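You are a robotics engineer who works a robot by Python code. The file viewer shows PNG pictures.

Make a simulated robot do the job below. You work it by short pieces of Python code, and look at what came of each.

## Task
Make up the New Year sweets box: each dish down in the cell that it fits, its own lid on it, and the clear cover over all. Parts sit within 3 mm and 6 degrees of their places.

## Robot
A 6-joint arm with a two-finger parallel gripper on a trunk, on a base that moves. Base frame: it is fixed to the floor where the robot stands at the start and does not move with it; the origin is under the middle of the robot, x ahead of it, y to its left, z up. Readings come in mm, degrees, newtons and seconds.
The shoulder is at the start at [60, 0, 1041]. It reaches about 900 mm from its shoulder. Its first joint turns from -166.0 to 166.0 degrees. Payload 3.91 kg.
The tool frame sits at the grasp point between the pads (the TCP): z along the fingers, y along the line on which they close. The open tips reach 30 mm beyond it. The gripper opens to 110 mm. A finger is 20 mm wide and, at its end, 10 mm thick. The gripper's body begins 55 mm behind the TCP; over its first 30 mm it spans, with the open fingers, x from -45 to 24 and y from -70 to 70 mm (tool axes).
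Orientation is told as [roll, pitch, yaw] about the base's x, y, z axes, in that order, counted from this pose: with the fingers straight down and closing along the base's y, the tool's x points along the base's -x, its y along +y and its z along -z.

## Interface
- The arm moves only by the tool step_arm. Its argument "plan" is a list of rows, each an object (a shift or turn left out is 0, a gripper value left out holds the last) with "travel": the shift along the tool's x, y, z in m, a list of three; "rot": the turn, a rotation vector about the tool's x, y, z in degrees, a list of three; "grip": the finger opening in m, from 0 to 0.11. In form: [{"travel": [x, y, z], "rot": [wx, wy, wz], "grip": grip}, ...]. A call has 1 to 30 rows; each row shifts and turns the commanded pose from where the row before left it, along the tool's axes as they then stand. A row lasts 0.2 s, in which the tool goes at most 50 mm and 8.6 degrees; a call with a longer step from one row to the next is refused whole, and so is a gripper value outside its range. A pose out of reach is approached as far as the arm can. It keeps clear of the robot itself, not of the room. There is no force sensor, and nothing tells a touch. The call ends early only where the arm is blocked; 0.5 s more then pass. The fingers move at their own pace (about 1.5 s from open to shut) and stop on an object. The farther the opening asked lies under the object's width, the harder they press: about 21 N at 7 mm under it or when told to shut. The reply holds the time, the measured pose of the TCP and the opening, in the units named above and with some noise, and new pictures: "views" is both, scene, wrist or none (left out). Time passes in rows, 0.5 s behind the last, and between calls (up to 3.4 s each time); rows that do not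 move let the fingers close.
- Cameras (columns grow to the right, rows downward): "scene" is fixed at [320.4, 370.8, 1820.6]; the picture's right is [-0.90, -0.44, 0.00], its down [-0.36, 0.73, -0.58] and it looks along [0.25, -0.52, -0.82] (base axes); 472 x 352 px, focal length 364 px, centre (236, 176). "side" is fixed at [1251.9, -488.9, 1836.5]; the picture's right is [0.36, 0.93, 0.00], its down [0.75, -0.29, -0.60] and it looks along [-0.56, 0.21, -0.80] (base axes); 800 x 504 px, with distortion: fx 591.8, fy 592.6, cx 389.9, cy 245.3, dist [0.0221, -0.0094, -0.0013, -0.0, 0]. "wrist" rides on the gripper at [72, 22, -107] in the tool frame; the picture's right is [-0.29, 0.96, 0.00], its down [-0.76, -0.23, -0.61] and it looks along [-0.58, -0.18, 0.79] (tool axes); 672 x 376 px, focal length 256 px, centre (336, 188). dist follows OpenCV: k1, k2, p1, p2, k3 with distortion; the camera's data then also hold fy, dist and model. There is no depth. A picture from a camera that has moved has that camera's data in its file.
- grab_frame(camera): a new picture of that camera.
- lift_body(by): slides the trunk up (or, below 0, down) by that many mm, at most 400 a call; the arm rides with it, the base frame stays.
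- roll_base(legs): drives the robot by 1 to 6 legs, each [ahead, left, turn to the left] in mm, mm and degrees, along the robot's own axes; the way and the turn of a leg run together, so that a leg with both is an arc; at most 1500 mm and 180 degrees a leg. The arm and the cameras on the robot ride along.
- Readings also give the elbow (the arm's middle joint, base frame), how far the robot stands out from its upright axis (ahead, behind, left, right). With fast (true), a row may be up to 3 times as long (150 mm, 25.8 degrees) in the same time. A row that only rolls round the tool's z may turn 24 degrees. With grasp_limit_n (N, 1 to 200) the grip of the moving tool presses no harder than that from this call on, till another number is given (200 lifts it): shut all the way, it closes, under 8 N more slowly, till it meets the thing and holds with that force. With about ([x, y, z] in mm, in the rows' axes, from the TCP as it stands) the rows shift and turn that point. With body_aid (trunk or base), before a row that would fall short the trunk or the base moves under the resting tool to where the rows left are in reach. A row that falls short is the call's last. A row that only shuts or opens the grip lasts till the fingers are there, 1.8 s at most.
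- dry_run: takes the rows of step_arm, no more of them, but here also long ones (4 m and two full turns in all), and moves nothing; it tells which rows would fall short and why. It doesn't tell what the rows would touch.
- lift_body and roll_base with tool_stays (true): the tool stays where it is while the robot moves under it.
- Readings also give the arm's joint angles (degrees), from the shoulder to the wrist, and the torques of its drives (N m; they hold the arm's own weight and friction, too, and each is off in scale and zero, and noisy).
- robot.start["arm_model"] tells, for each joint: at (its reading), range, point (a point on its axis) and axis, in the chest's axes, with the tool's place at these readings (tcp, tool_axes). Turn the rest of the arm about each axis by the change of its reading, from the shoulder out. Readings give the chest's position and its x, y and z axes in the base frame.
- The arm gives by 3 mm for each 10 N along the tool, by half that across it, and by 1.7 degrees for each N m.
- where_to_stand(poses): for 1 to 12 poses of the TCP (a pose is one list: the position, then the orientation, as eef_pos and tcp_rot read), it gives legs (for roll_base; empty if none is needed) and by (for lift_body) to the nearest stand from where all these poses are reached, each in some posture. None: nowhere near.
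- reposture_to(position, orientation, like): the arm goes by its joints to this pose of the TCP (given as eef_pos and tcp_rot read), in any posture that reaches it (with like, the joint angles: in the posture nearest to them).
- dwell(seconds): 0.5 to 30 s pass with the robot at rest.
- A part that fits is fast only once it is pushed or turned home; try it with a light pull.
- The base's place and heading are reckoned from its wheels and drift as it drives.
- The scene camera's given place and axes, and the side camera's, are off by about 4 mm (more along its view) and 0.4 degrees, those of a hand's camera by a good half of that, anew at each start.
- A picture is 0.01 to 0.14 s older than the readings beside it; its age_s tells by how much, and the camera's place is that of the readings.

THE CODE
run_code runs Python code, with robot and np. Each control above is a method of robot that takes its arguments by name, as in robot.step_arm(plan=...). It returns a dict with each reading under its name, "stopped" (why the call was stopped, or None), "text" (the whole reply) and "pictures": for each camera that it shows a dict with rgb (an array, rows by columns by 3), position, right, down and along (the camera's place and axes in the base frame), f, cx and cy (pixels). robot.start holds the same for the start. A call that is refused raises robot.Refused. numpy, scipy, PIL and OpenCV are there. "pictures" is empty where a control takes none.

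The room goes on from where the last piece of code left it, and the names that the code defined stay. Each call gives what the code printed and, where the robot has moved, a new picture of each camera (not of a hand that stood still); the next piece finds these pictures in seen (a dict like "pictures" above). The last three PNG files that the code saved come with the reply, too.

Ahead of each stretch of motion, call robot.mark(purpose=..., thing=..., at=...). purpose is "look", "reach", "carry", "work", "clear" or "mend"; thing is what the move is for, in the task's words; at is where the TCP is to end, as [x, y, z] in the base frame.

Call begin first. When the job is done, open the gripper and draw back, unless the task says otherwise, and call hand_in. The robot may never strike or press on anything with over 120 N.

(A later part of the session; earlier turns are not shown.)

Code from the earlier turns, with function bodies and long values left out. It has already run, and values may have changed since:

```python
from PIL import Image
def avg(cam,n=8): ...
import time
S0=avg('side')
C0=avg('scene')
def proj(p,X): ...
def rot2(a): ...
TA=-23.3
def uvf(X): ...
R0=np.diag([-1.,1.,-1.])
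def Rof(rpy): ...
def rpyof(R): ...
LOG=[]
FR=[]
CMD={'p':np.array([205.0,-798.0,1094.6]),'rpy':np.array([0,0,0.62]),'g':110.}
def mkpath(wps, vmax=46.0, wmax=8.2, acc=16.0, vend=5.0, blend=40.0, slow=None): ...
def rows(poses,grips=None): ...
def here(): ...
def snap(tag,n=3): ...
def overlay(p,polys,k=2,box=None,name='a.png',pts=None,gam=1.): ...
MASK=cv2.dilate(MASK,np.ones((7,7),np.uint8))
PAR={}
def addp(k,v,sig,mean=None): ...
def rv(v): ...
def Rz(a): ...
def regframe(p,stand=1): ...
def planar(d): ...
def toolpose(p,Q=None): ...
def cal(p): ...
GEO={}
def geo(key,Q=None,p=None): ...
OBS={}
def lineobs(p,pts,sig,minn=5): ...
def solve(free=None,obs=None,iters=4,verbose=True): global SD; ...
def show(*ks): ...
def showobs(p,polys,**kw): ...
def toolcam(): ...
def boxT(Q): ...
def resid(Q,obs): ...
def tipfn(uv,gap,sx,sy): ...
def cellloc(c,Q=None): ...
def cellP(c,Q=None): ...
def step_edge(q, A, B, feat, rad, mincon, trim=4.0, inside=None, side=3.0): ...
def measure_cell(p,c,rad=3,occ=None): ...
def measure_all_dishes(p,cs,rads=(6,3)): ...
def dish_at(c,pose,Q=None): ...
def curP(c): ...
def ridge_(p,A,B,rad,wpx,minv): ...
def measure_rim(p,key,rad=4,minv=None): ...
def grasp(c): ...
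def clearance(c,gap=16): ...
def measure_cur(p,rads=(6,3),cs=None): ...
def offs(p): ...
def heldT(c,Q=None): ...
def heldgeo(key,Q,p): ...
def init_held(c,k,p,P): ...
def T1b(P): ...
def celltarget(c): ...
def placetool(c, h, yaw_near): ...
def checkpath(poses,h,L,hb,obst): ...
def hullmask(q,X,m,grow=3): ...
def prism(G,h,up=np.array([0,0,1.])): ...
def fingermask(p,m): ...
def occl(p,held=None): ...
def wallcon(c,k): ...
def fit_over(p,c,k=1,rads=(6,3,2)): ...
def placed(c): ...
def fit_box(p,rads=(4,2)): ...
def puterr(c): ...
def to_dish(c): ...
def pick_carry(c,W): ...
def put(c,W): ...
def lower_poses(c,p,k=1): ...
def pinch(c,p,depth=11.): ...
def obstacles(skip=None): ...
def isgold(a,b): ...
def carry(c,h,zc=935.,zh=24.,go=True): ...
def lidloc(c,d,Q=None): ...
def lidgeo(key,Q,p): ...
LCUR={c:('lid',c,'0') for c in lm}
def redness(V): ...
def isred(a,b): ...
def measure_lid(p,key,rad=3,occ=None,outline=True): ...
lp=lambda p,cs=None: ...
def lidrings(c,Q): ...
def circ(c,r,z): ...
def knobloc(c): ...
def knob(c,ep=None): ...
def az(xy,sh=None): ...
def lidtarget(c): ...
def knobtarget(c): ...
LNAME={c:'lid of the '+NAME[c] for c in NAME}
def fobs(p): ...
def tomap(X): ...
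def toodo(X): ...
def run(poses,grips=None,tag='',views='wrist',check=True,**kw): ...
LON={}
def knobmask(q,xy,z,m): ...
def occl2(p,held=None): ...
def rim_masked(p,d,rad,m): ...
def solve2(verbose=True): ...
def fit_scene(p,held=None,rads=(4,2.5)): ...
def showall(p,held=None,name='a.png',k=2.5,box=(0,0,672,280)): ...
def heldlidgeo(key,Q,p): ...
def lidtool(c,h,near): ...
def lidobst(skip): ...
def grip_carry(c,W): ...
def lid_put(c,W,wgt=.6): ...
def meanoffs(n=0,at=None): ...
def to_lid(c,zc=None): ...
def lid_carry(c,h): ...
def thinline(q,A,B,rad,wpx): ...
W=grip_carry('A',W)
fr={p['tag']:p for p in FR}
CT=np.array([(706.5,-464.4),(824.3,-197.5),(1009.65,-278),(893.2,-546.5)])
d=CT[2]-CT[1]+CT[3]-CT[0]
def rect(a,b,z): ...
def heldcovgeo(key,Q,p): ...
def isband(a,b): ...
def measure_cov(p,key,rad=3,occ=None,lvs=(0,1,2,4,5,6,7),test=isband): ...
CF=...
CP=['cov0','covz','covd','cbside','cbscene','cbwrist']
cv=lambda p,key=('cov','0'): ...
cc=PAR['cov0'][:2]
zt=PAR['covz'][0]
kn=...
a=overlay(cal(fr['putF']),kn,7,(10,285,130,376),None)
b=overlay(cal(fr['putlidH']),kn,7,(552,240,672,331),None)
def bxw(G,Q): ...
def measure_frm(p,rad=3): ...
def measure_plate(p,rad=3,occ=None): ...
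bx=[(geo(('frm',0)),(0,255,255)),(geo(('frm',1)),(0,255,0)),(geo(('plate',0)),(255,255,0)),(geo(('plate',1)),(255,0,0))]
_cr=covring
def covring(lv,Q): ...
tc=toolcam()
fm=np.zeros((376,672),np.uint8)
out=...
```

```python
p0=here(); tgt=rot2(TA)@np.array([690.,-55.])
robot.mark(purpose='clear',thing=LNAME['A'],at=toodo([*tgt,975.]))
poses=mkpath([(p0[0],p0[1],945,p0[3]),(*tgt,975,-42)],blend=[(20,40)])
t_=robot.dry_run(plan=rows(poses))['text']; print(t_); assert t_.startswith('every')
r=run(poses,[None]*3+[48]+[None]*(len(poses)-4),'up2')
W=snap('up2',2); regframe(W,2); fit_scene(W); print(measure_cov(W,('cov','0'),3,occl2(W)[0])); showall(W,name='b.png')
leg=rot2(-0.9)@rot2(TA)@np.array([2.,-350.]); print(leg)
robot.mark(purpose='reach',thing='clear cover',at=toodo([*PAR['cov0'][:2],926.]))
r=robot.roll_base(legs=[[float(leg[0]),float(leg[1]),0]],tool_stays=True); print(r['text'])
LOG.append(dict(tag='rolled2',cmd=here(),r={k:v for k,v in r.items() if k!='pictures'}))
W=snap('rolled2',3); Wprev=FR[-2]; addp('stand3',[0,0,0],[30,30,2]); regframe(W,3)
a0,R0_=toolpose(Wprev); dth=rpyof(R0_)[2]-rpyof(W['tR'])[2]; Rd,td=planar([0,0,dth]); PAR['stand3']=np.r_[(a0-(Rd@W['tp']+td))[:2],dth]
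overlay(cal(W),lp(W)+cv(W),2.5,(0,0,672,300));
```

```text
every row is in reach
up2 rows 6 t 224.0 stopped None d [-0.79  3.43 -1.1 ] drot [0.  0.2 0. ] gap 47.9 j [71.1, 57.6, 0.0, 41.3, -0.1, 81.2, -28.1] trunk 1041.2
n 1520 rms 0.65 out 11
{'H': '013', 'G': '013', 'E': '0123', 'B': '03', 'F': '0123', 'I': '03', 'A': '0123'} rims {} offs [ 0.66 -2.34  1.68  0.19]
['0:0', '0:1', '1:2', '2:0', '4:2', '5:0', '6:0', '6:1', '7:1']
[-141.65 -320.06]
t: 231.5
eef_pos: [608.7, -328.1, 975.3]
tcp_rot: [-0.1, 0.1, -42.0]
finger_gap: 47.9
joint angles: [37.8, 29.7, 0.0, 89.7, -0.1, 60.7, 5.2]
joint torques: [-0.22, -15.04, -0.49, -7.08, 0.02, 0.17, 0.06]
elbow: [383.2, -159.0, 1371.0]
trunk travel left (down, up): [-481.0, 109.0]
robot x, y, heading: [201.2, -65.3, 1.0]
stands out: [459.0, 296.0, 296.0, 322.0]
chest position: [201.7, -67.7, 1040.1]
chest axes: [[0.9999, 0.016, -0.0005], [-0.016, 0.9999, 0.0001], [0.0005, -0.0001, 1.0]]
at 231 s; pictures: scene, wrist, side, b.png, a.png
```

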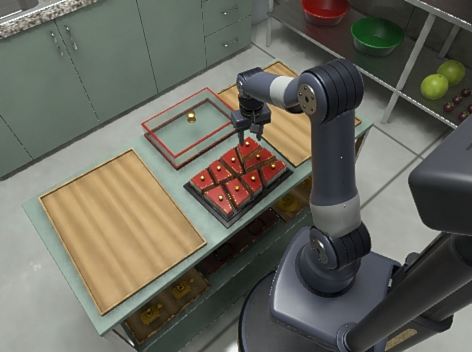

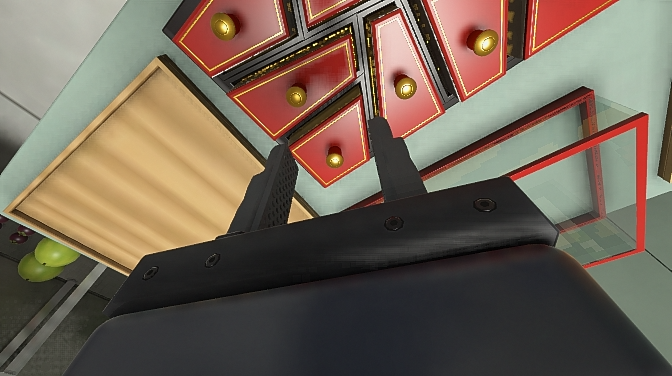

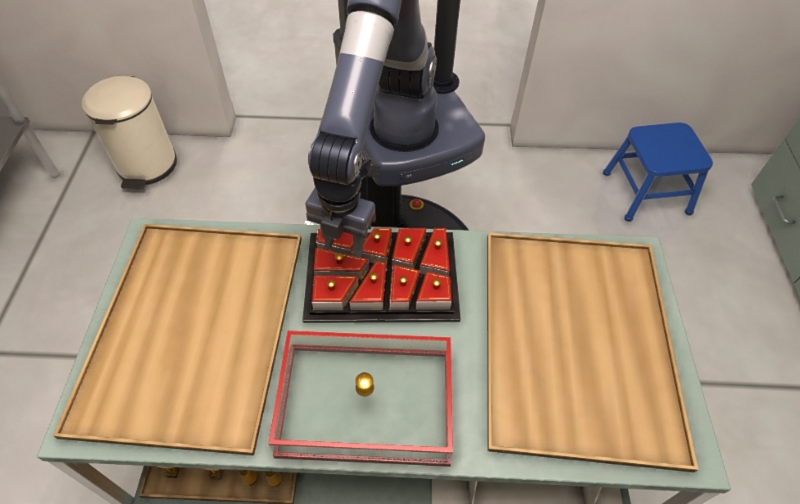

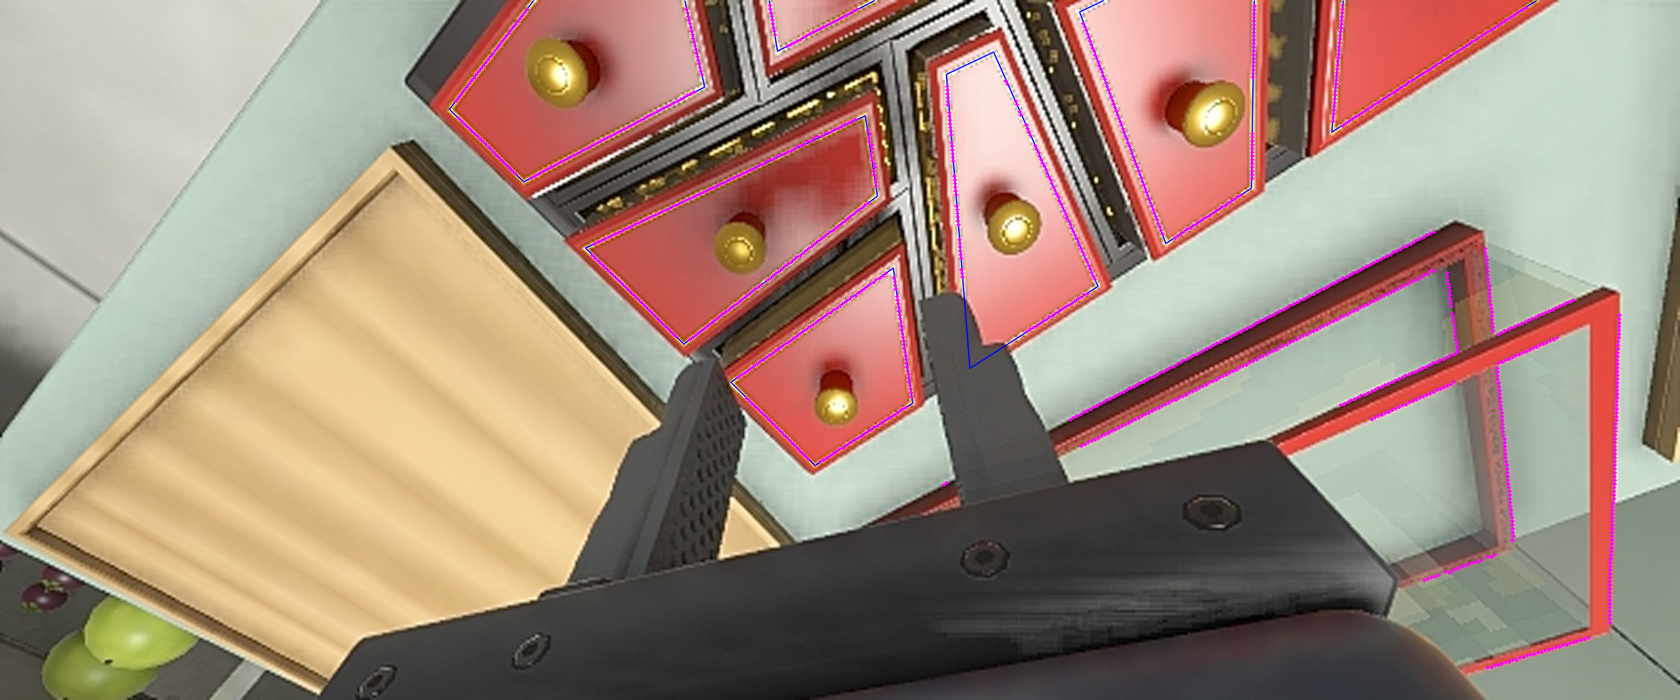

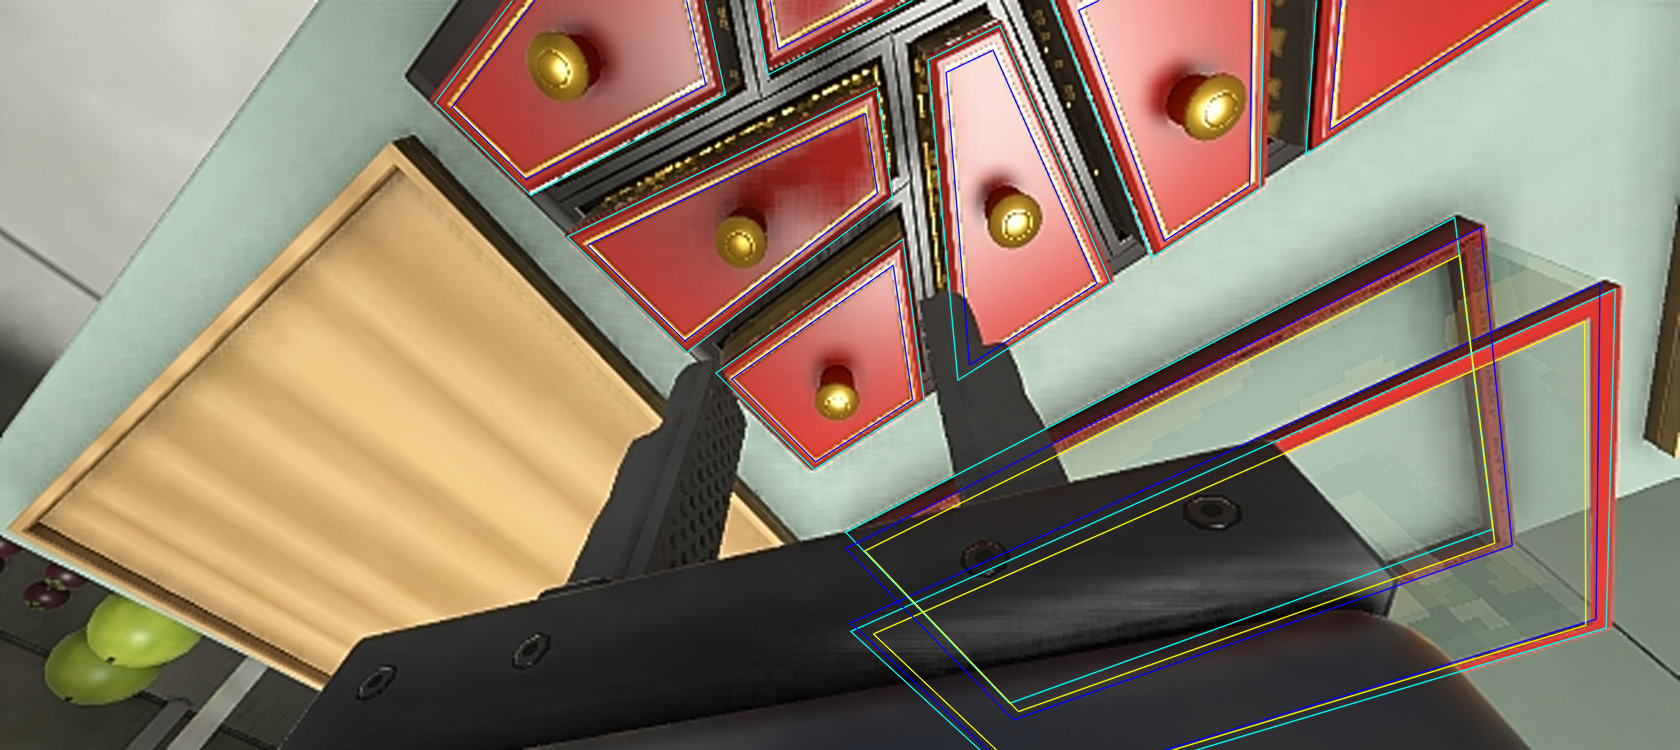

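```python
def fit_lids(p,rad,extra=None):
    m,m3=occl2(p)
    if extra is not None: m3=m3|extra
    return {c:''.join(x[0] for x in measure_lid(p,LCUR[c],rad,m3,False)) for c in LCUR}
for rad in (4,2):
    out=fit_lids(W,rad); solve(['stand3',W['id']],fobs(W))
measure_cov(W,('cov','0'),2,occl2(W)[0])
for k in [k for k in OBS if k[1][0]=='plate' and k[1][1]==1]: OBS.pop(k)
t0=time.time(); solve(); print(time.time()-t0); show('stand3','he','box','zlid','zput','cov0','covz','covd','covi','frm','plate','side','scene')
for c in LON: t,th=lidtarget(c); print(c,'dish',puterr(c),'lid',(PAR['lid%son'%c]-[*t,th]).round(2))
STAND=3; a_,R_=toolpose(W); CMD['p']=a_+[0,0,.5]; CMD['rpy']=np.array([0,0,rpyof(R_)[2]]); W['cmd']=here(); N2=len(FR)-1
ch=tomap(r['chest position']); SH=ch[:2]+rot2(.9)@[60,0]; print('base uv',uvf(ch),'reach',np.linalg.norm(PAR['cov0'][:2]-SH))
cc=PAR['cov0'][:2]; zt=PAR['covz'][0]
poses=mkpath([(*(cc+(SH-cc)*.03),975,-42),(*cc,zt+70,-42)],blend=[(60,20)])
t_=robot.dry_run(plan=rows(poses))['text']; print(t_,np.array(poses)[-4:,:3]); assert t_.startswith('every')
r=run(poses,None,'hovercov'); W=snap('hovercov',3); regframe(W,3)
for rad in (5,2.5):
    res=measure_cov(W,('cov','0'),rad,occl2(W)[0]); solve([W['id'],'cov0','stand3'],{k:o for k,o in OBS.items() if k[1][0]=='cov' or k[0]==FR[-2]['id']})
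print(res,resid(PAR,fobs(W)).round(1),offs(W)); a_,R_=toolpose(W); print('knob foot in tool',(np.r_[PAR['cov0'][:2],PAR['covz'][0]]-a_)@R_)
kn=lambda cc,zt:[(circ(cc,16,zt),(0,255,0)),(circ(cc,15,zt+27.5),(0,0,255))]
showobs(W,cv(W)+kn(PAR['cov0'][:2],PAR['covz'][0]),k=2.5,box=(0,0,672,300))
```

```text
n 44 rms 0.39 out 0
n 44 rms 0.37 out 0
n 3080 rms 0.51 out 15
16.959930419921875
  stand3 [ 2.11  5.48 -0.21] +- [0.64 0.64 0.11]
  he [ 3.44  0.62  0.94 -0.09 -0.14 -0.08] +- [0.08 0.18 0.23 0.02 0.02 0.02]
  box [ 616.44 -250.72  -20.53] +- [0.12 0.12 0.03]
  zlid [868.] +- [0.29]
  zput [863.1] +- [0.29]
  cov0 [ 858.69 -371.38  -23.63] +- [0.17 0.17 0.04]
  covz [886.91] +- [0.32]
  covd [101.25 146.38   7.7    5.25  68.77  13.09   1.64   7.5 ] +- [0.15 0.13 0.2  0.24 0.23 0.24 0.13 0.16]
  covi [1.26] +- [0.14]
  frm [ 94.72 139.86 829.41 839.26] +- [0.29 0.31 0.43 0.42]
  plate [107.72 152.67 828.5  818.  ] +- [0.08 0.11 0.31 3.  ]
  side [ 2.06  1.03  5.45  0.19  0.07 -0.04] +- [3.43 2.66 2.   0.05 0.12 0.16]
  scene [ 0.78 -1.05  2.33  0.13 -0.04  0.42] +- [3.46 2.76 2.09 0.07 0.12 0.16]
H dish [0.2  0.22 0.07] lid [0.54 0.48 0.1 ]
G dish [-0.15  0.55 -0.12] lid [ 0.59  0.03 -0.03]
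E dish [ 0.06 -0.73  0.01] lid [ 0.09  0.07 -0.14]
B dish [-0.59 -0.16  0.1 ] lid [0.05 0.37 0.02]
D dish [0.26 0.75 0.15] lid [0.08 0.11 0.09]
C dish [ 0.17 -0.67 -0.05] lid [-0.17  0.58 -0.21]
F dish [-0.    0.92  0.03] lid [-0.19  0.78 -0.31]
I dish [0.01 0.53 0.05] lid [-0.6  -0.03 -0.22]
A dish [0.15 0.14 0.24] lid [-0.45  1.12 -0.13]
base uv [[212.34  25.25]] reach 670.4610998873522
every row is in reach [[ 782.61 -351.89  975.01]
 [ 824.05 -359.96  972.54]
 [ 849.9  -367.11  964.85]
 [ 858.69 -371.38  956.91]]
hovercov rows 8 t 234.2 stopped None d [-1.09  0.74 -0.61] drot [-0.1  0.2  0. ] gap 47.9 j [28.4, 69.9, 0.0, 20.4, 0.0, 89.7, 14.5] trunk 1041.1
n 410 rms 0.44 out 0
n 410 rms 0.43 out 0
['0:0', '0:1', '0:2', '6:0', '6:1', '6:2', '6:3', '7:0', '7:2', '7:3'] [-0.1  0.1 -0.2 -0.3  1.5  0.8 -0.2  0.1  0.1 -0.1  0.4  0.3 -0.2 -0.1  1.3  1.3 -0.5 -0.2 -0.4 -0.3] [0.96 0.67 1.79 0.24]
knob foot in tool [-0.5   1.04 68.21]
at 234 s; pictures: scene, wrist, side, a.png
```

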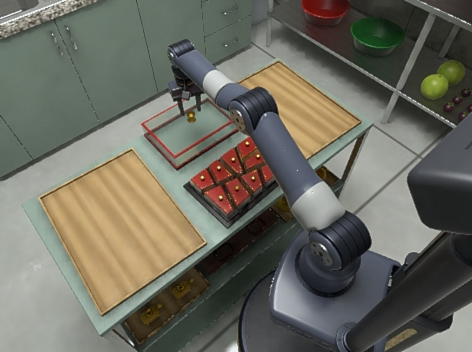

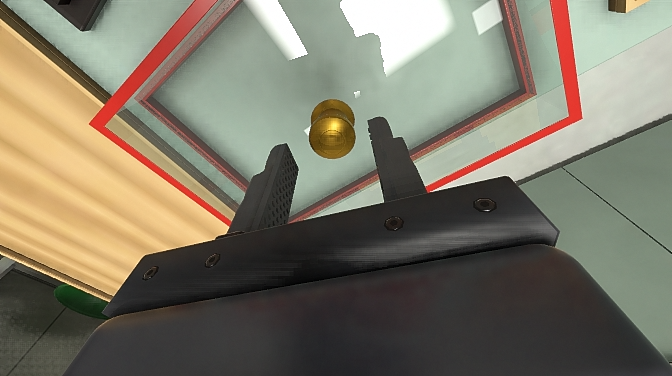

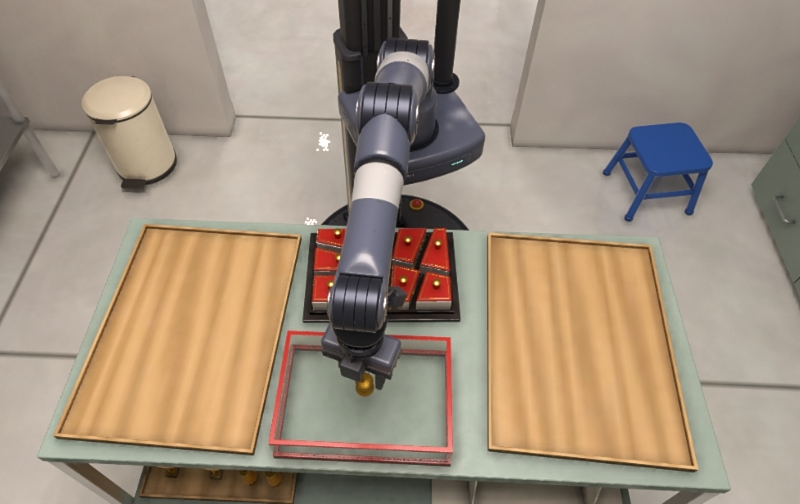

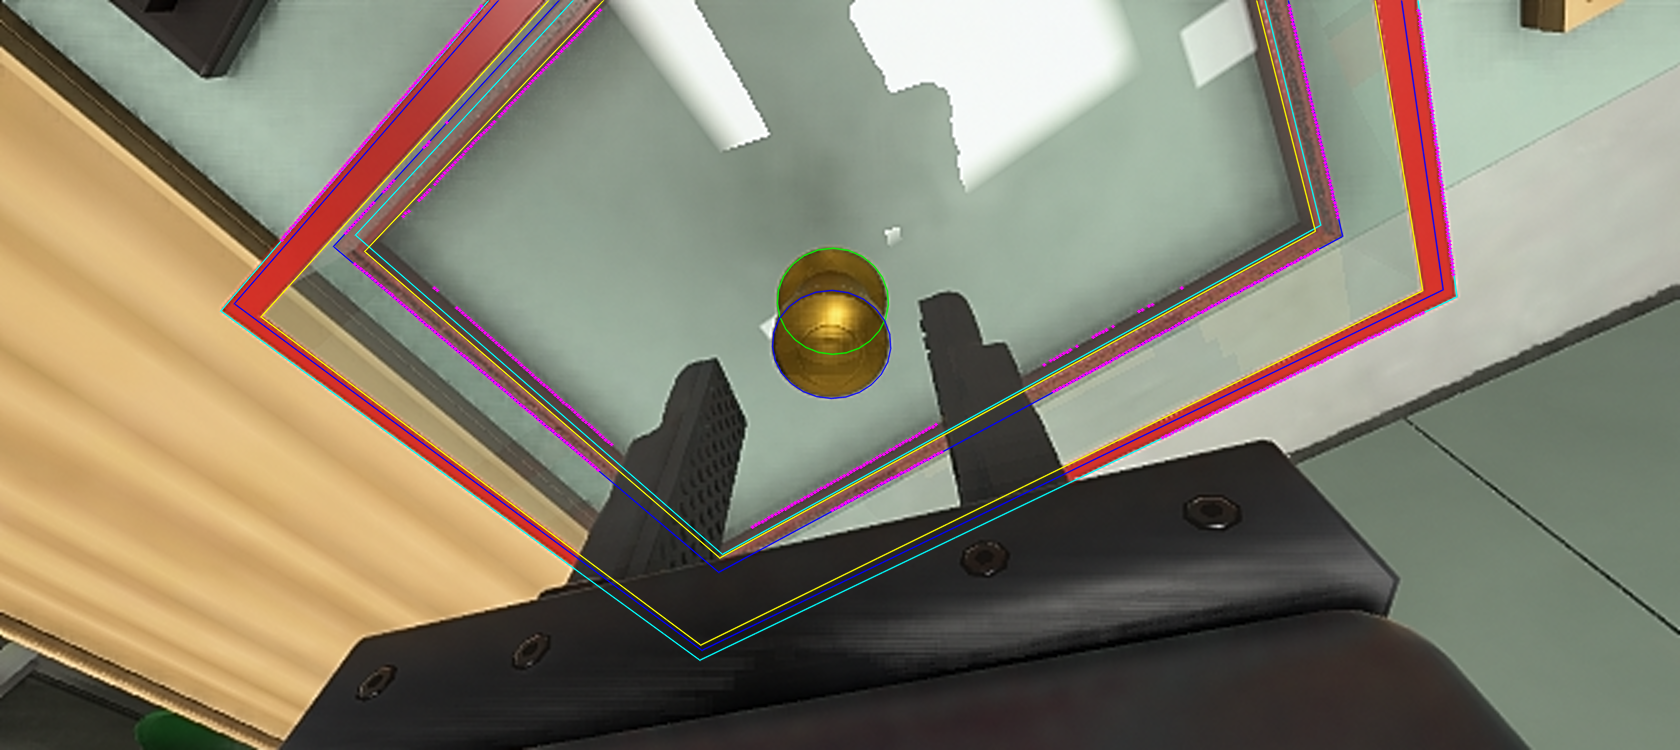

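```python
d=offs(W)*.6; cc=PAR['cov0'][:2]; zt=PAR['covz'][0]
poses=mkpath([np.r_[cc+d[:2],zt+38+d[2],-42]],acc=10,vend=4); n=len(poses)
r=run(poses+[poses[-1]],[None]*n+[0],'gripcov'); assert 20<r['finger_gap']<33
W=snap('gripcov',2); regframe(W,3)
addp('heldcov0',[0,0,38,0,0,PAR['cov0'][2]+42],[2,1,2,1,1,1])
for rad in (4,2): res=measure_cov(W,('heldcov',0),rad,occl2(W)[0]); solve(['heldcov0'],fobs(W))
show('heldcov0'); print(res)
h=PAR['heldcov0'].copy()
a=PAR['box'][2]-h[5]; xy=PAR['box'][:2]-(Rof([0,0,a])@h[:3])[:2]+d[:2]; p0=here(); H=PAR['covd'][4]; ZC=829.4+H
robot.mark(purpose='carry',thing='clear cover',at=toodo([*xy,ZC+h[2]]))
poses=mkpath([(p0[0],p0[1],1000,p0[3]),(*(p0[:2]+(xy-p0[:2])*.35),1014,p0[3]+(a-p0[3])*.35),(*xy,1014,a),(*xy,877+H+h[2],a)],blend=[(40,35),(30,40),(35,14)],acc=12,vmax=40,vend=4)
w=checkpath(poses,h,rect(103,148,0)[:,:2],H,[('knob'+c,circ(knob(c),9,0)[::4,:2],887.) for c in LON if False]+[('box',bxw(rect(89,134,0),PAR)[:,:2],869.)])
for q in poses: print(q[:4].round(1),'bottom',round(q[2]-h[2]-H,1),'off box',(rot2(-PAR['box'][2])@(q[:2]-xy)).round(1))
t_=robot.dry_run(plan=rows(poses))['text']; print(w,t_)
```

```text
gripcov rows 4 t 235.9 stopped None d [-2.54  0.29 -0.68] drot [-0.1  0.2  0. ] gap 28.9 j [28.4, 71.0, 0.0, 23.4, 0.0, 85.7, 14.4] trunk 1041.1
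n 18 rms 0.29 out 0
n 18 rms 0.33 out 0
  heldcov0 [-0.55  0.21 37.49  0.02 -0.47 18.14] +- [0.2  0.43 0.19 0.15 0.19 0.1 ]
['0:0', '0:1', '0:2', '6:0', '6:1', '6:2', '6:3', '7:2', '7:3']
[ 859.3 -371.   935.5  -42. ] bottom 829.2 off box [269.8 -28. ]
[ 859.3 -371.   956.3  -42. ] bottom 850.0 off box [269.8 -28. ]
[ 853.8 -368.3  987.4  -41.9] bottom 881.1 off box [263.7 -27.4]
[ 824.8 -353.8 1005.7  -41.5] bottom 899.4 off box [231.5 -24. ]
[ 790.5 -336.7 1011.1  -41.1] bottom 904.9 off box [193.3 -20.1]
[ 755.8 -319.5 1013.7  -40.6] bottom 907.5 off box [154.9 -16.1]
[ 721.1 -302.2 1014.   -40.1] bottom 907.7 off box [116.3 -12.1]
[ 686.4 -285.  1014.   -39.6] bottom 907.7 off box [77.7 -8.1]
[ 651.7 -267.7 1014.   -39.2] bottom 907.7 off box [39.2 -4.1]
[ 623.4 -253.6 1010.1  -38.8] bottom 903.8 off box [ 7.8 -0.8]
[ 616.5 -250.1  992.8  -38.7] bottom 886.5 off box [0. 0.]
[ 616.5 -250.1  983.3  -38.7] bottom 877.0 off box [0. 0.]
(8.0, 'box', array([ 616., -250.,  983.,  -39.])) every row is in reach
at 236 s; pictures: scene, wrist, side
```

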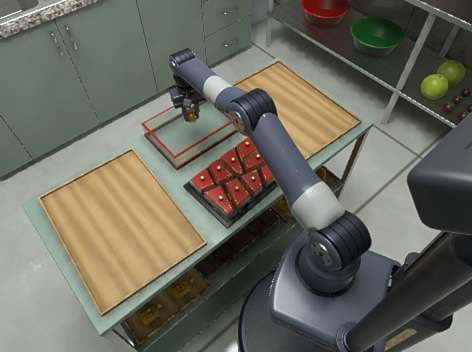

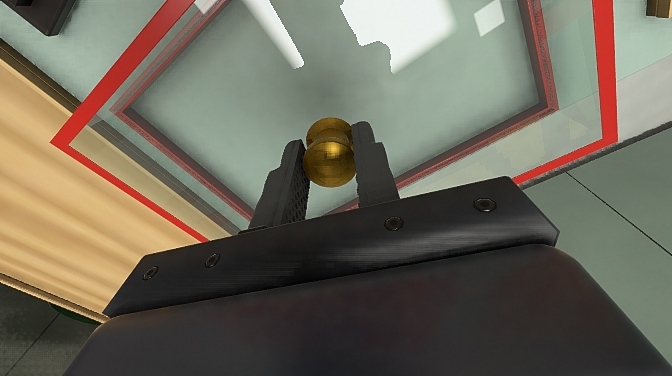

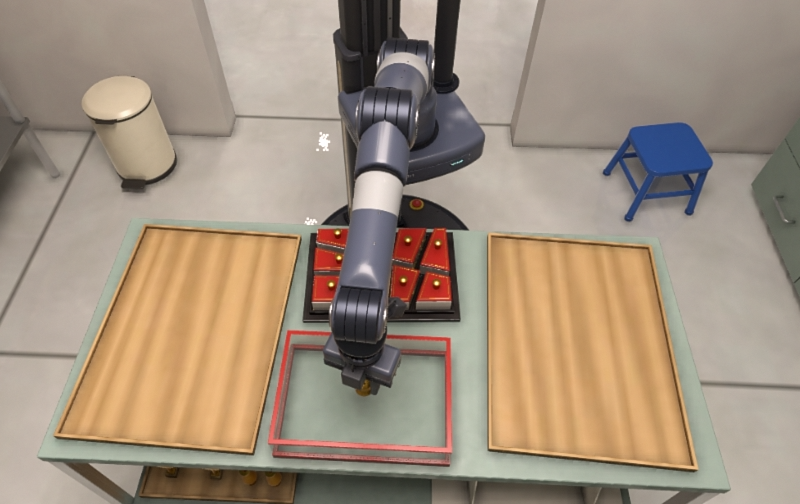

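```python
print(len(poses)); 
for q in poses: print(np.round(q,1))
r=run(poses,None,'overcov')
W=snap('overcov'); regframe(W,3)
print(here(), offs(W))
```

```text
12
[ 859.3 -371.   935.5  -42.     0.     0. ]
[ 859.3 -371.   956.3  -42.     0.     0. ]
[ 853.8 -368.3  987.4  -41.9    0.     0. ]
[ 824.8 -353.8 1005.7  -41.5    0.     0. ]
[ 790.5 -336.7 1011.1  -41.1    0.     0. ]
[ 755.8 -319.5 1013.7  -40.6    0.     0. ]
[ 721.1 -302.2 1014.   -40.1    0.     0. ]
[ 686.4 -285.  1014.   -39.6    0.     0. ]
[ 651.7 -267.7 1014.   -39.2    0.     0. ]
[ 623.4 -253.6 1010.1  -38.8    0.     0. ]
[ 616.5 -250.1  992.8  -38.7    0.     0. ]
[ 616.5 -250.1  983.3  -38.7    0.     0. ]
overcov rows 12 t 238.6 stopped None d [-2.92  0.97  0.04] drot [-0.2  -0.1   0.27] gap 28.9 j [29.1, 24.2, 0.0, 96.2, -0.2, 59.5, 10.3] trunk 1041.1
[ 616.46 -250.14  983.26  -38.67    0.      0.  ] [2.   1.05 0.06 0.1 ]
at 239 s; pictures: scene, wrist, side
```

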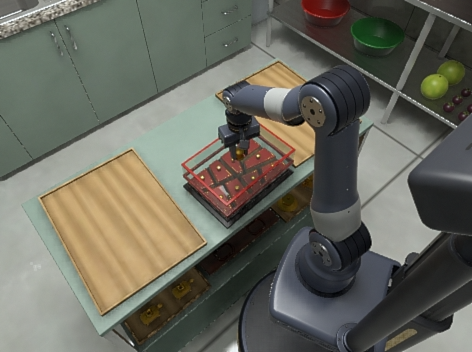

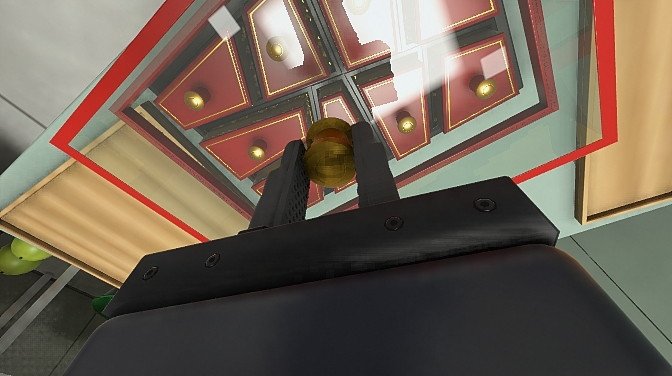

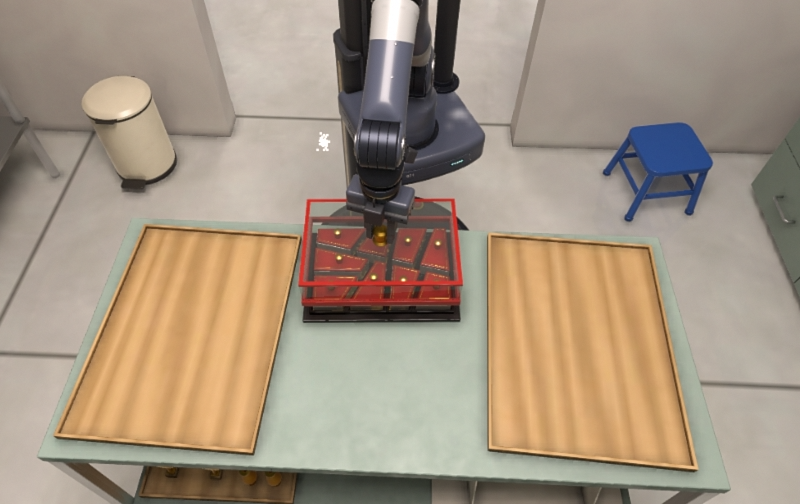

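```python
import inspect
print(PAR['covd'],PAR['covi'])
addp('heldcov1',PAR['heldcov0'].copy(),[1,1,1,2,2,2])
overlay(cal(W),cv(W,('heldcov',1)),k=2,box=(0,0,672,280),name='a.png')
```

```text
[101.25 146.38   7.7    5.25  68.77  13.09   1.64   7.5 ] [1.26]
at 239 s; pictures: a.png
```

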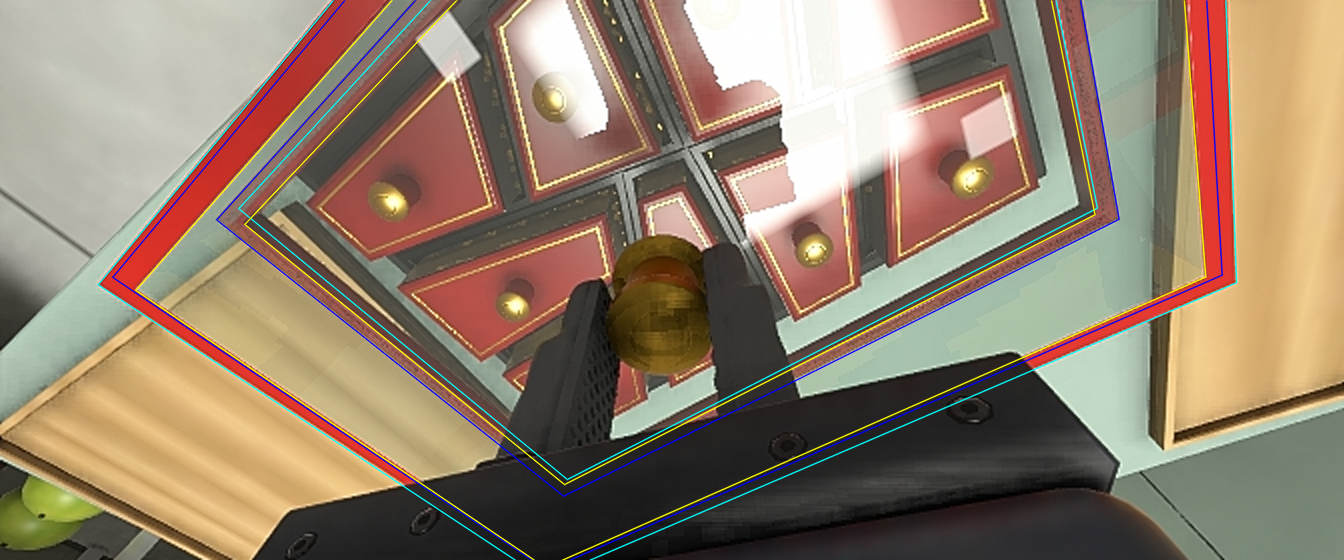

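```python
m,_=occl2(W)
tst=lambda a,b: a[0]>a[1]*1.15 and b[1]>a[1]+25 and b[1]>.7*b[0]
for rad in (4,2.5):
    print(measure_cov(W,('heldcov',1),rad,m,test=tst))
    print(fit_lids(W,rad))
    solve([W['id'],'heldcov1'],fobs(W))
    print(PAR['heldcov1'].round(2),SD['heldcov1'].round(2),PAR[W['id']].round(2),SD[W['id']].round(2))
print(PAR['heldcov0'].round(2))
def covpose(p,k):
    a,R=toolpose(p); h=PAR['heldcov%d'%k]; Rc=R@R0@rv([h[3],h[4],0])@Rz(h[5]); c=a+R@h[:3]; b=c+Rc@[0,0,-68.8]
    return c,b,Rc
c,b,Rc=covpose(W,1); print(c,b,np.degrees(np.arctan2(Rc[1,0],Rc[0,0])),np.degrees(Rc[:2,2]),PAR['box'])
print(offs(W),meanoffs())
showobs(W,cv(W,('heldcov',1))+lp(W),k=2,box=(0,0,672,280))
Sx=avg('side',4); Sx['cam']='side'; Sx['id']='sc1'
G=[(geo(('heldcov',1,lv),None,W),col) for lv,col in ((0,(0,255,255)),(4,(0,255,255)),(6,(0,0,255)))]
overlay(cal(Sx),G+[(geo(('plate',0)),(255,255,0))],k=6,box=(285,185,480,335),name='b.png')
```

```text
['0:0', '0:1', '0:2', '0:3', '6:0', '6:1', '6:2', '6:3', '7:0', '7:1', '7:2', '7:3']
{'H': '0123', 'G': '1', 'E': '0123', 'B': '013', 'D': '0', 'C': '03', 'F': '1', 'I': '0123', 'A': '0123'}
n 72 rms 0.62 out 1
[-0.46 -0.06 37.48  0.18 -0.16 18.15] [0.18 0.4  0.13 0.14 0.16 0.08] [ 1.45  0.08 -0.51  0.01 -0.07  0.11] [0.18 0.17 0.14 0.08 0.08 0.03]
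['0:0', '0:1', '0:2', '0:3', '6:0', '6:1', '6:2', '6:3', '7:0', '7:1', '7:2', '7:3']
{'H': '0123', 'G': '1', 'E': '0123', 'B': '013', 'D': '0', 'C': '03', 'F': '1', 'I': '0123', 'A': '0123'}
n 72 rms 0.62 out 1
[-0.47 -0.05 37.47  0.18 -0.15 18.14] [0.18 0.4  0.13 0.14 0.16 0.08] [ 1.46  0.11 -0.49 -0.   -0.07  0.11] [0.18 0.17 0.14 0.08 0.08 0.03]
[-0.55  0.21 37.49  0.02 -0.47 18.14]
[ 616.18 -251.49  945.23] [ 616.31 -251.58  876.43] -20.524710836151904 [-0.11  0.07] [ 616.44 -250.72  -20.53]
[ 0.53  0.94  0.56 -0.01] [0.84 0.83 1.11 0.05]
at 239 s; pictures: a.png, b.png
```

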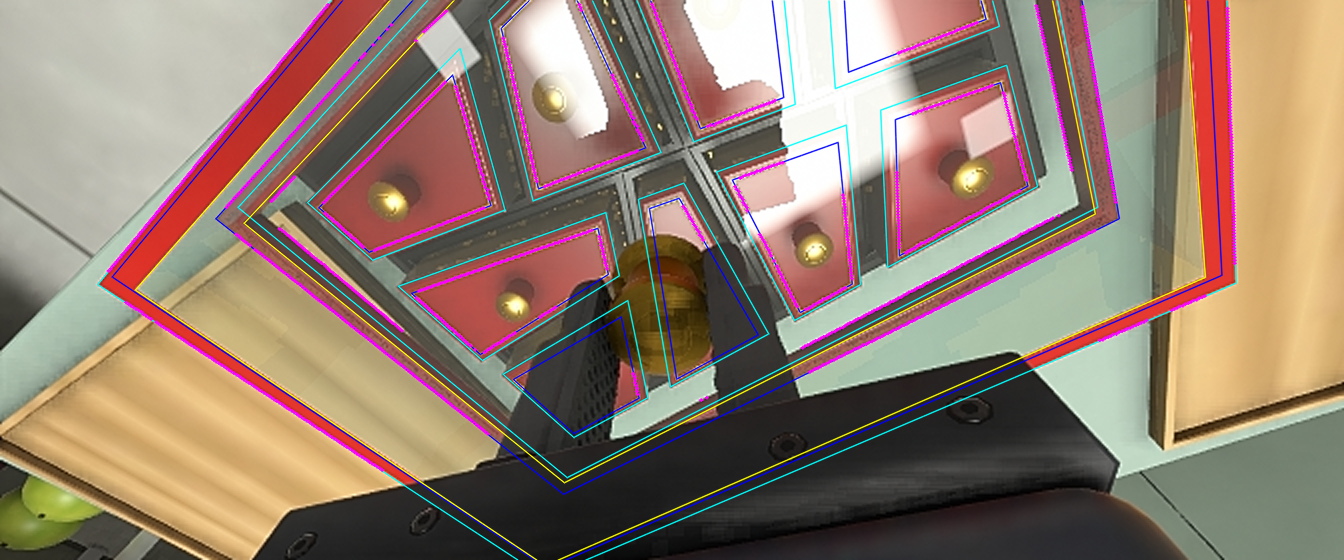

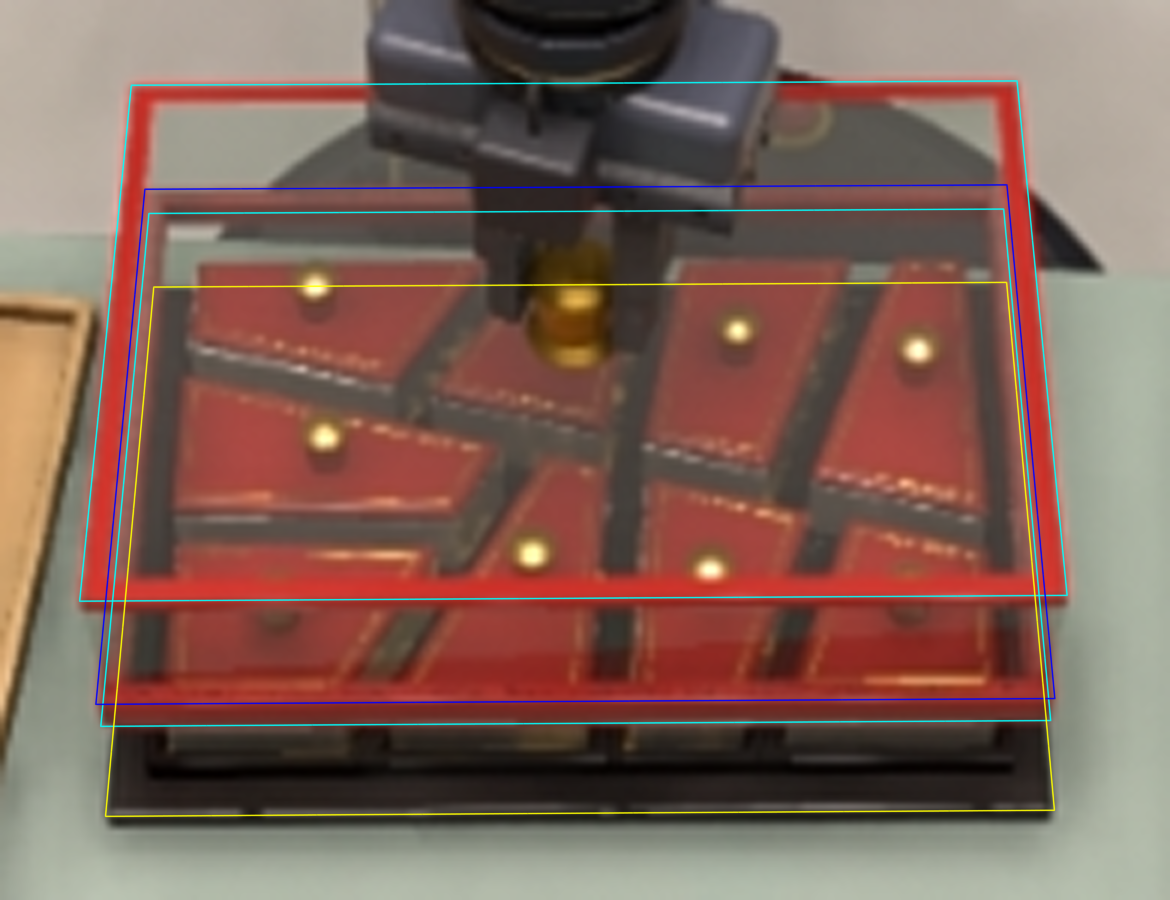

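```python
p0=here(); e=np.r_[PAR['box'][:2]-b[:2]]
d=.3*offs(W)+.7*meanoffs(); print(d-offs(W))
tgt=p0.copy(); tgt[:2]+=e+(d-offs(W))[:2]*.5; tgt[2]+=845.5-b[2]+(d-offs(W))[2]*.5
print(tgt)
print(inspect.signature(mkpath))
poses=mkpath([p0[:4],tgt[:4]],vmax=12)
for q in poses: print(np.round(q,2))
```

```text
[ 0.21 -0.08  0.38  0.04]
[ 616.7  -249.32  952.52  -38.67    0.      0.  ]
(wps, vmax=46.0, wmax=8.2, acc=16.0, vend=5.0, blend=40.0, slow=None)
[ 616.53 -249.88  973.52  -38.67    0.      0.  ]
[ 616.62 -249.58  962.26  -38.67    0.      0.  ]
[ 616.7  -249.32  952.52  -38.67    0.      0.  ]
at 239 s; pictures: none, as the robot has not moved
```

```python
r=run(poses,None,'covlow')
W2=snap('covlow'); regframe(W2,3)
addp('heldcov2',PAR['heldcov1'].copy(),[.5,.5,.5,1,1,1])
m,_=occl2(W2)
for rad in (4,2.5):
    print(measure_cov(W2,('heldcov',2),rad,m,test=tst))
    print(fit_lids(W2,rad))
    solve([W2['id'],'heldcov2'],fobs(W2))
    print(PAR['heldcov2'].round(2),SD['heldcov2'].round(2),PAR[W2['id']].round(2),SD[W2['id']].round(2))
c,b,Rc=covpose(W2,2); print(c,b,np.degrees(np.arctan2(Rc[1,0],Rc[0,0])),np.degrees(Rc[:2,2]),PAR['box'])
print(offs(W2),meanoffs())
showobs(W2,cv(W2,('heldcov',2))+lp(W2)+[(geo(('frm',0)),(0,255,0))],k=2,box=(0,0,672,280))
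Sx=avg('side',4); Sx['cam']='side'; Sx['id']='sc2'
G=[(geo(('heldcov',2,lv),None,W2),col) for lv,col in ((0,(0,255,255)),(4,(0,255,255)),(6,(0,0,255)))]
overlay(cal(Sx),G+[(geo(('plate',0)),(255,255,0))],k=6,box=(285,185,480,335),name='b.png')
```

```text
covlow rows 3 t 239.6 stopped None d [-1.46 -0.15 -1.02] drot [-0.2  -0.1   0.27] gap 28.9 j [29.0, 27.4, 0.0, 98.2, -0.2, 54.4, 10.5] trunk 1039.2
['0:0', '0:1', '0:2', '0:3', '6:0', '6:1', '6:2', '6:3', '7:0']
{'H': '0123', 'G': '3', 'E': '023', 'B': '0123', 'D': '0', 'C': '03', 'F': '', 'I': '0123', 'A': '0123'}
n 64 rms 0.81 out 1
[-0.52 -0.15 37.42  0.2   0.07 18.15] [0.17 0.34 0.14 0.12 0.17 0.08] [-0.1  -0.75  0.76  0.    0.    0.02] [0.13 0.13 0.1  0.07 0.07 0.03]
['0:0', '0:1', '0:2', '0:3', '6:0', '6:1', '6:2', '6:3', '7:0']
{'H': '0123', 'G': '3', 'E': '023', 'B': '0123', 'D': '0', 'C': '03', 'F': '', 'I': '0123', 'A': '0123'}
n 64 rms 0.74 out 1
[-0.53 -0.17 37.41  0.21  0.07 18.15] [0.17 0.34 0.14 0.12 0.17 0.08] [-0.1  -0.75  0.76  0.    0.    0.03] [0.13 0.13 0.1  0.07 0.07 0.03]
[ 616.38 -250.51  914.45] [ 616.35 -250.45  845.65] -20.499180387951927 [ 0.02 -0.05] [ 616.44 -250.72  -20.53]
[ 0.56  0.63  0.66 -0.02] [0.73 0.75 0.93 0.02]
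at 240 s; pictures: scene, wrist, side, a.png, b.png
```

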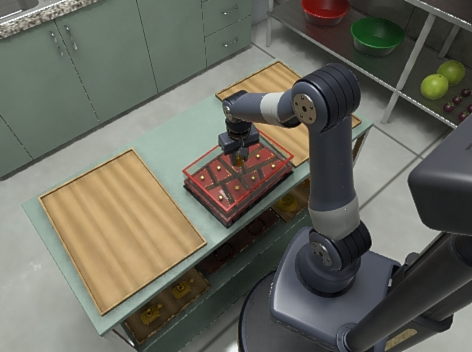

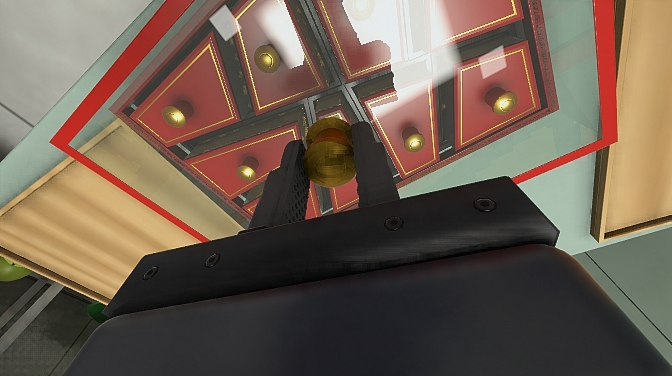

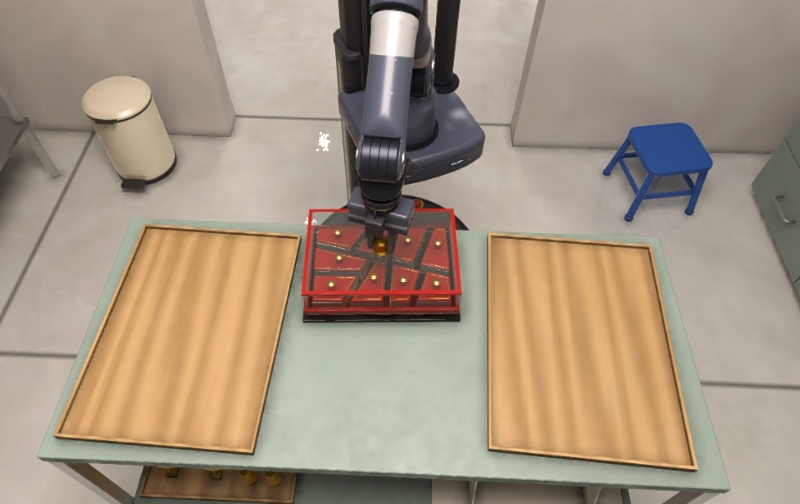

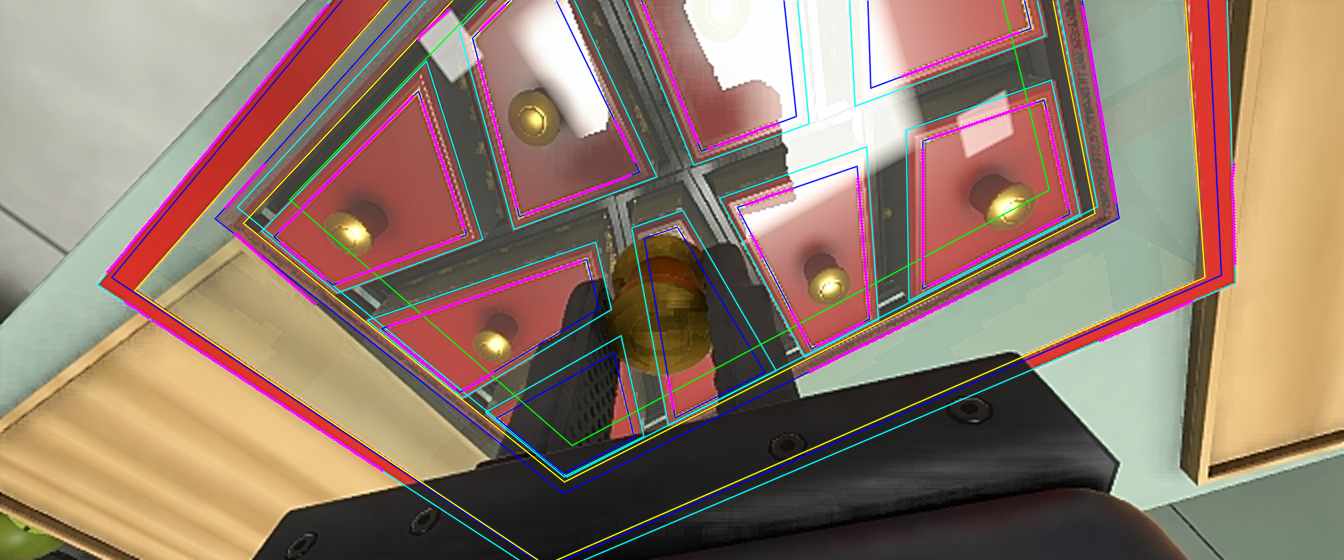

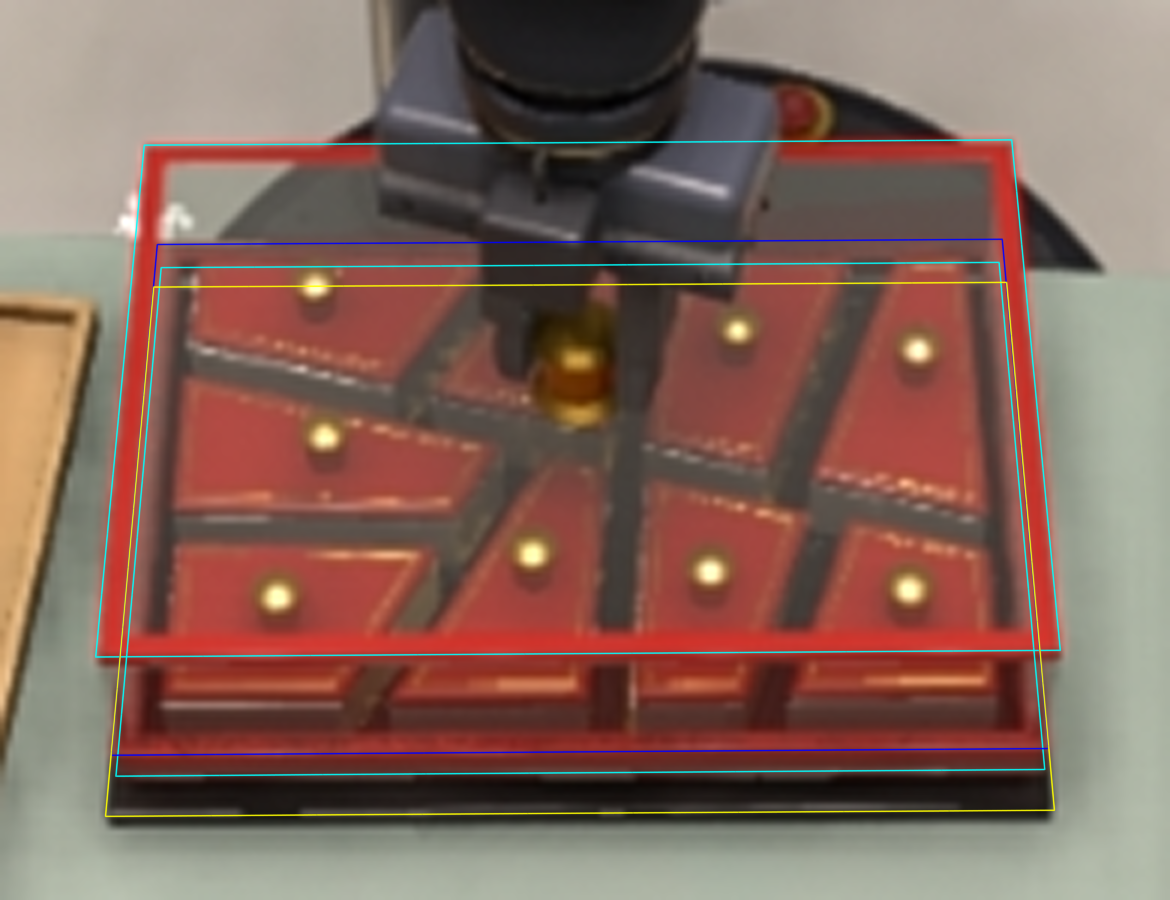

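```python
p0=here(); tgt=p0.copy(); tgt[:2]+=[.15,-.15]; tgt[2]-=16.8
poses=[p0+(tgt-p0)*s for s in (.3,.6,.85,1.)]
r=run(poses,None,'covseat')
W3=snap('covseat'); regframe(W3,3)
addp('heldcov3',PAR['heldcov2'].copy(),[.5,.5,1,1,1,1])
m,_=occl2(W3)
for rad in (4,2.5):
    print(measure_cov(W3,('heldcov',3),rad,m,test=tst))
    print(fit_lids(W3,rad))
    solve([W3['id'],'heldcov3'],fobs(W3))
    print(PAR['heldcov3'].round(2),SD['heldcov3'].round(2),PAR[W3['id']].round(2),SD[W3['id']].round(2))
c,b,Rc=covpose(W3,3); print(c,b,np.degrees(np.arctan2(Rc[1,0],Rc[0,0])),np.degrees(Rc[:2,2]),PAR['box'])
print(offs(W3),meanoffs())
showobs(W3,cv(W3,('heldcov',3))+lp(W3),k=2,box=(0,0,672,280))
Sx=avg('side',4); Sx['cam']='side'; Sx['id']='sc3'
G=[(geo(('heldcov',3,lv),None,W3),col) for lv,col in ((0,(0,255,255)),(4,(0,255,255)),(6,(0,0,255)))]
overlay(cal(Sx),G+[(geo(('plate',0)),(255,255,0))],k=6,box=(285,185,480,335),name='b.png')
```

```text
covseat rows 4 t 240.6 stopped None d [-1.52 -0.5   1.28] drot [-0.2  -0.1   0.27] gap 28.9 j [29.0, 29.1, 0.0, 98.9, -0.2, 51.9, 10.5] trunk 1039.3
['0:0', '0:1', '0:2', '0:3', '6:0', '6:1', '6:3', '7:0']
{'H': '013', 'G': '3', 'E': '023', 'B': '0123', 'D': '0', 'C': '03', 'F': '', 'I': '0123', 'A': '0123'}
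n 60 rms 1.04 out 2
[-0.52 -0.11 37.46  0.26  0.08 18.05] [0.2  0.33 0.14 0.12 0.2  0.1 ] [ 1.09  0.82  0.34  0.02 -0.02  0.12] [0.11 0.11 0.09 0.07 0.07 0.03]
['0:0', '0:1', '0:2', '0:3', '6:0', '6:1', '6:3', '7:0']
{'H': '013', 'G': '3', 'E': '023', 'B': '0123', 'D': '0', 'C': '03', 'F': '', 'I': '0123', 'A': '0123'}
n 60 rms 0.9 out 2
[-0.52 -0.11 37.46  0.27  0.05 18.05] [0.2  0.33 0.14 0.12 0.2  0.1 ] [ 1.07  0.82  0.33  0.02 -0.02  0.12] [0.11 0.11 0.09 0.07 0.07 0.03]
[ 617.02 -250.82  899.2 ] [ 617.05 -250.65  830.4 ] -20.58735022174413 [-0.02 -0.15] [ 616.44 -250.72  -20.53]
[ 0.09  0.89 -0.94 -0.04] [0.55 0.79 0.4  0.01]
at 241 s; pictures: scene, wrist, side, a.png, b.png
```

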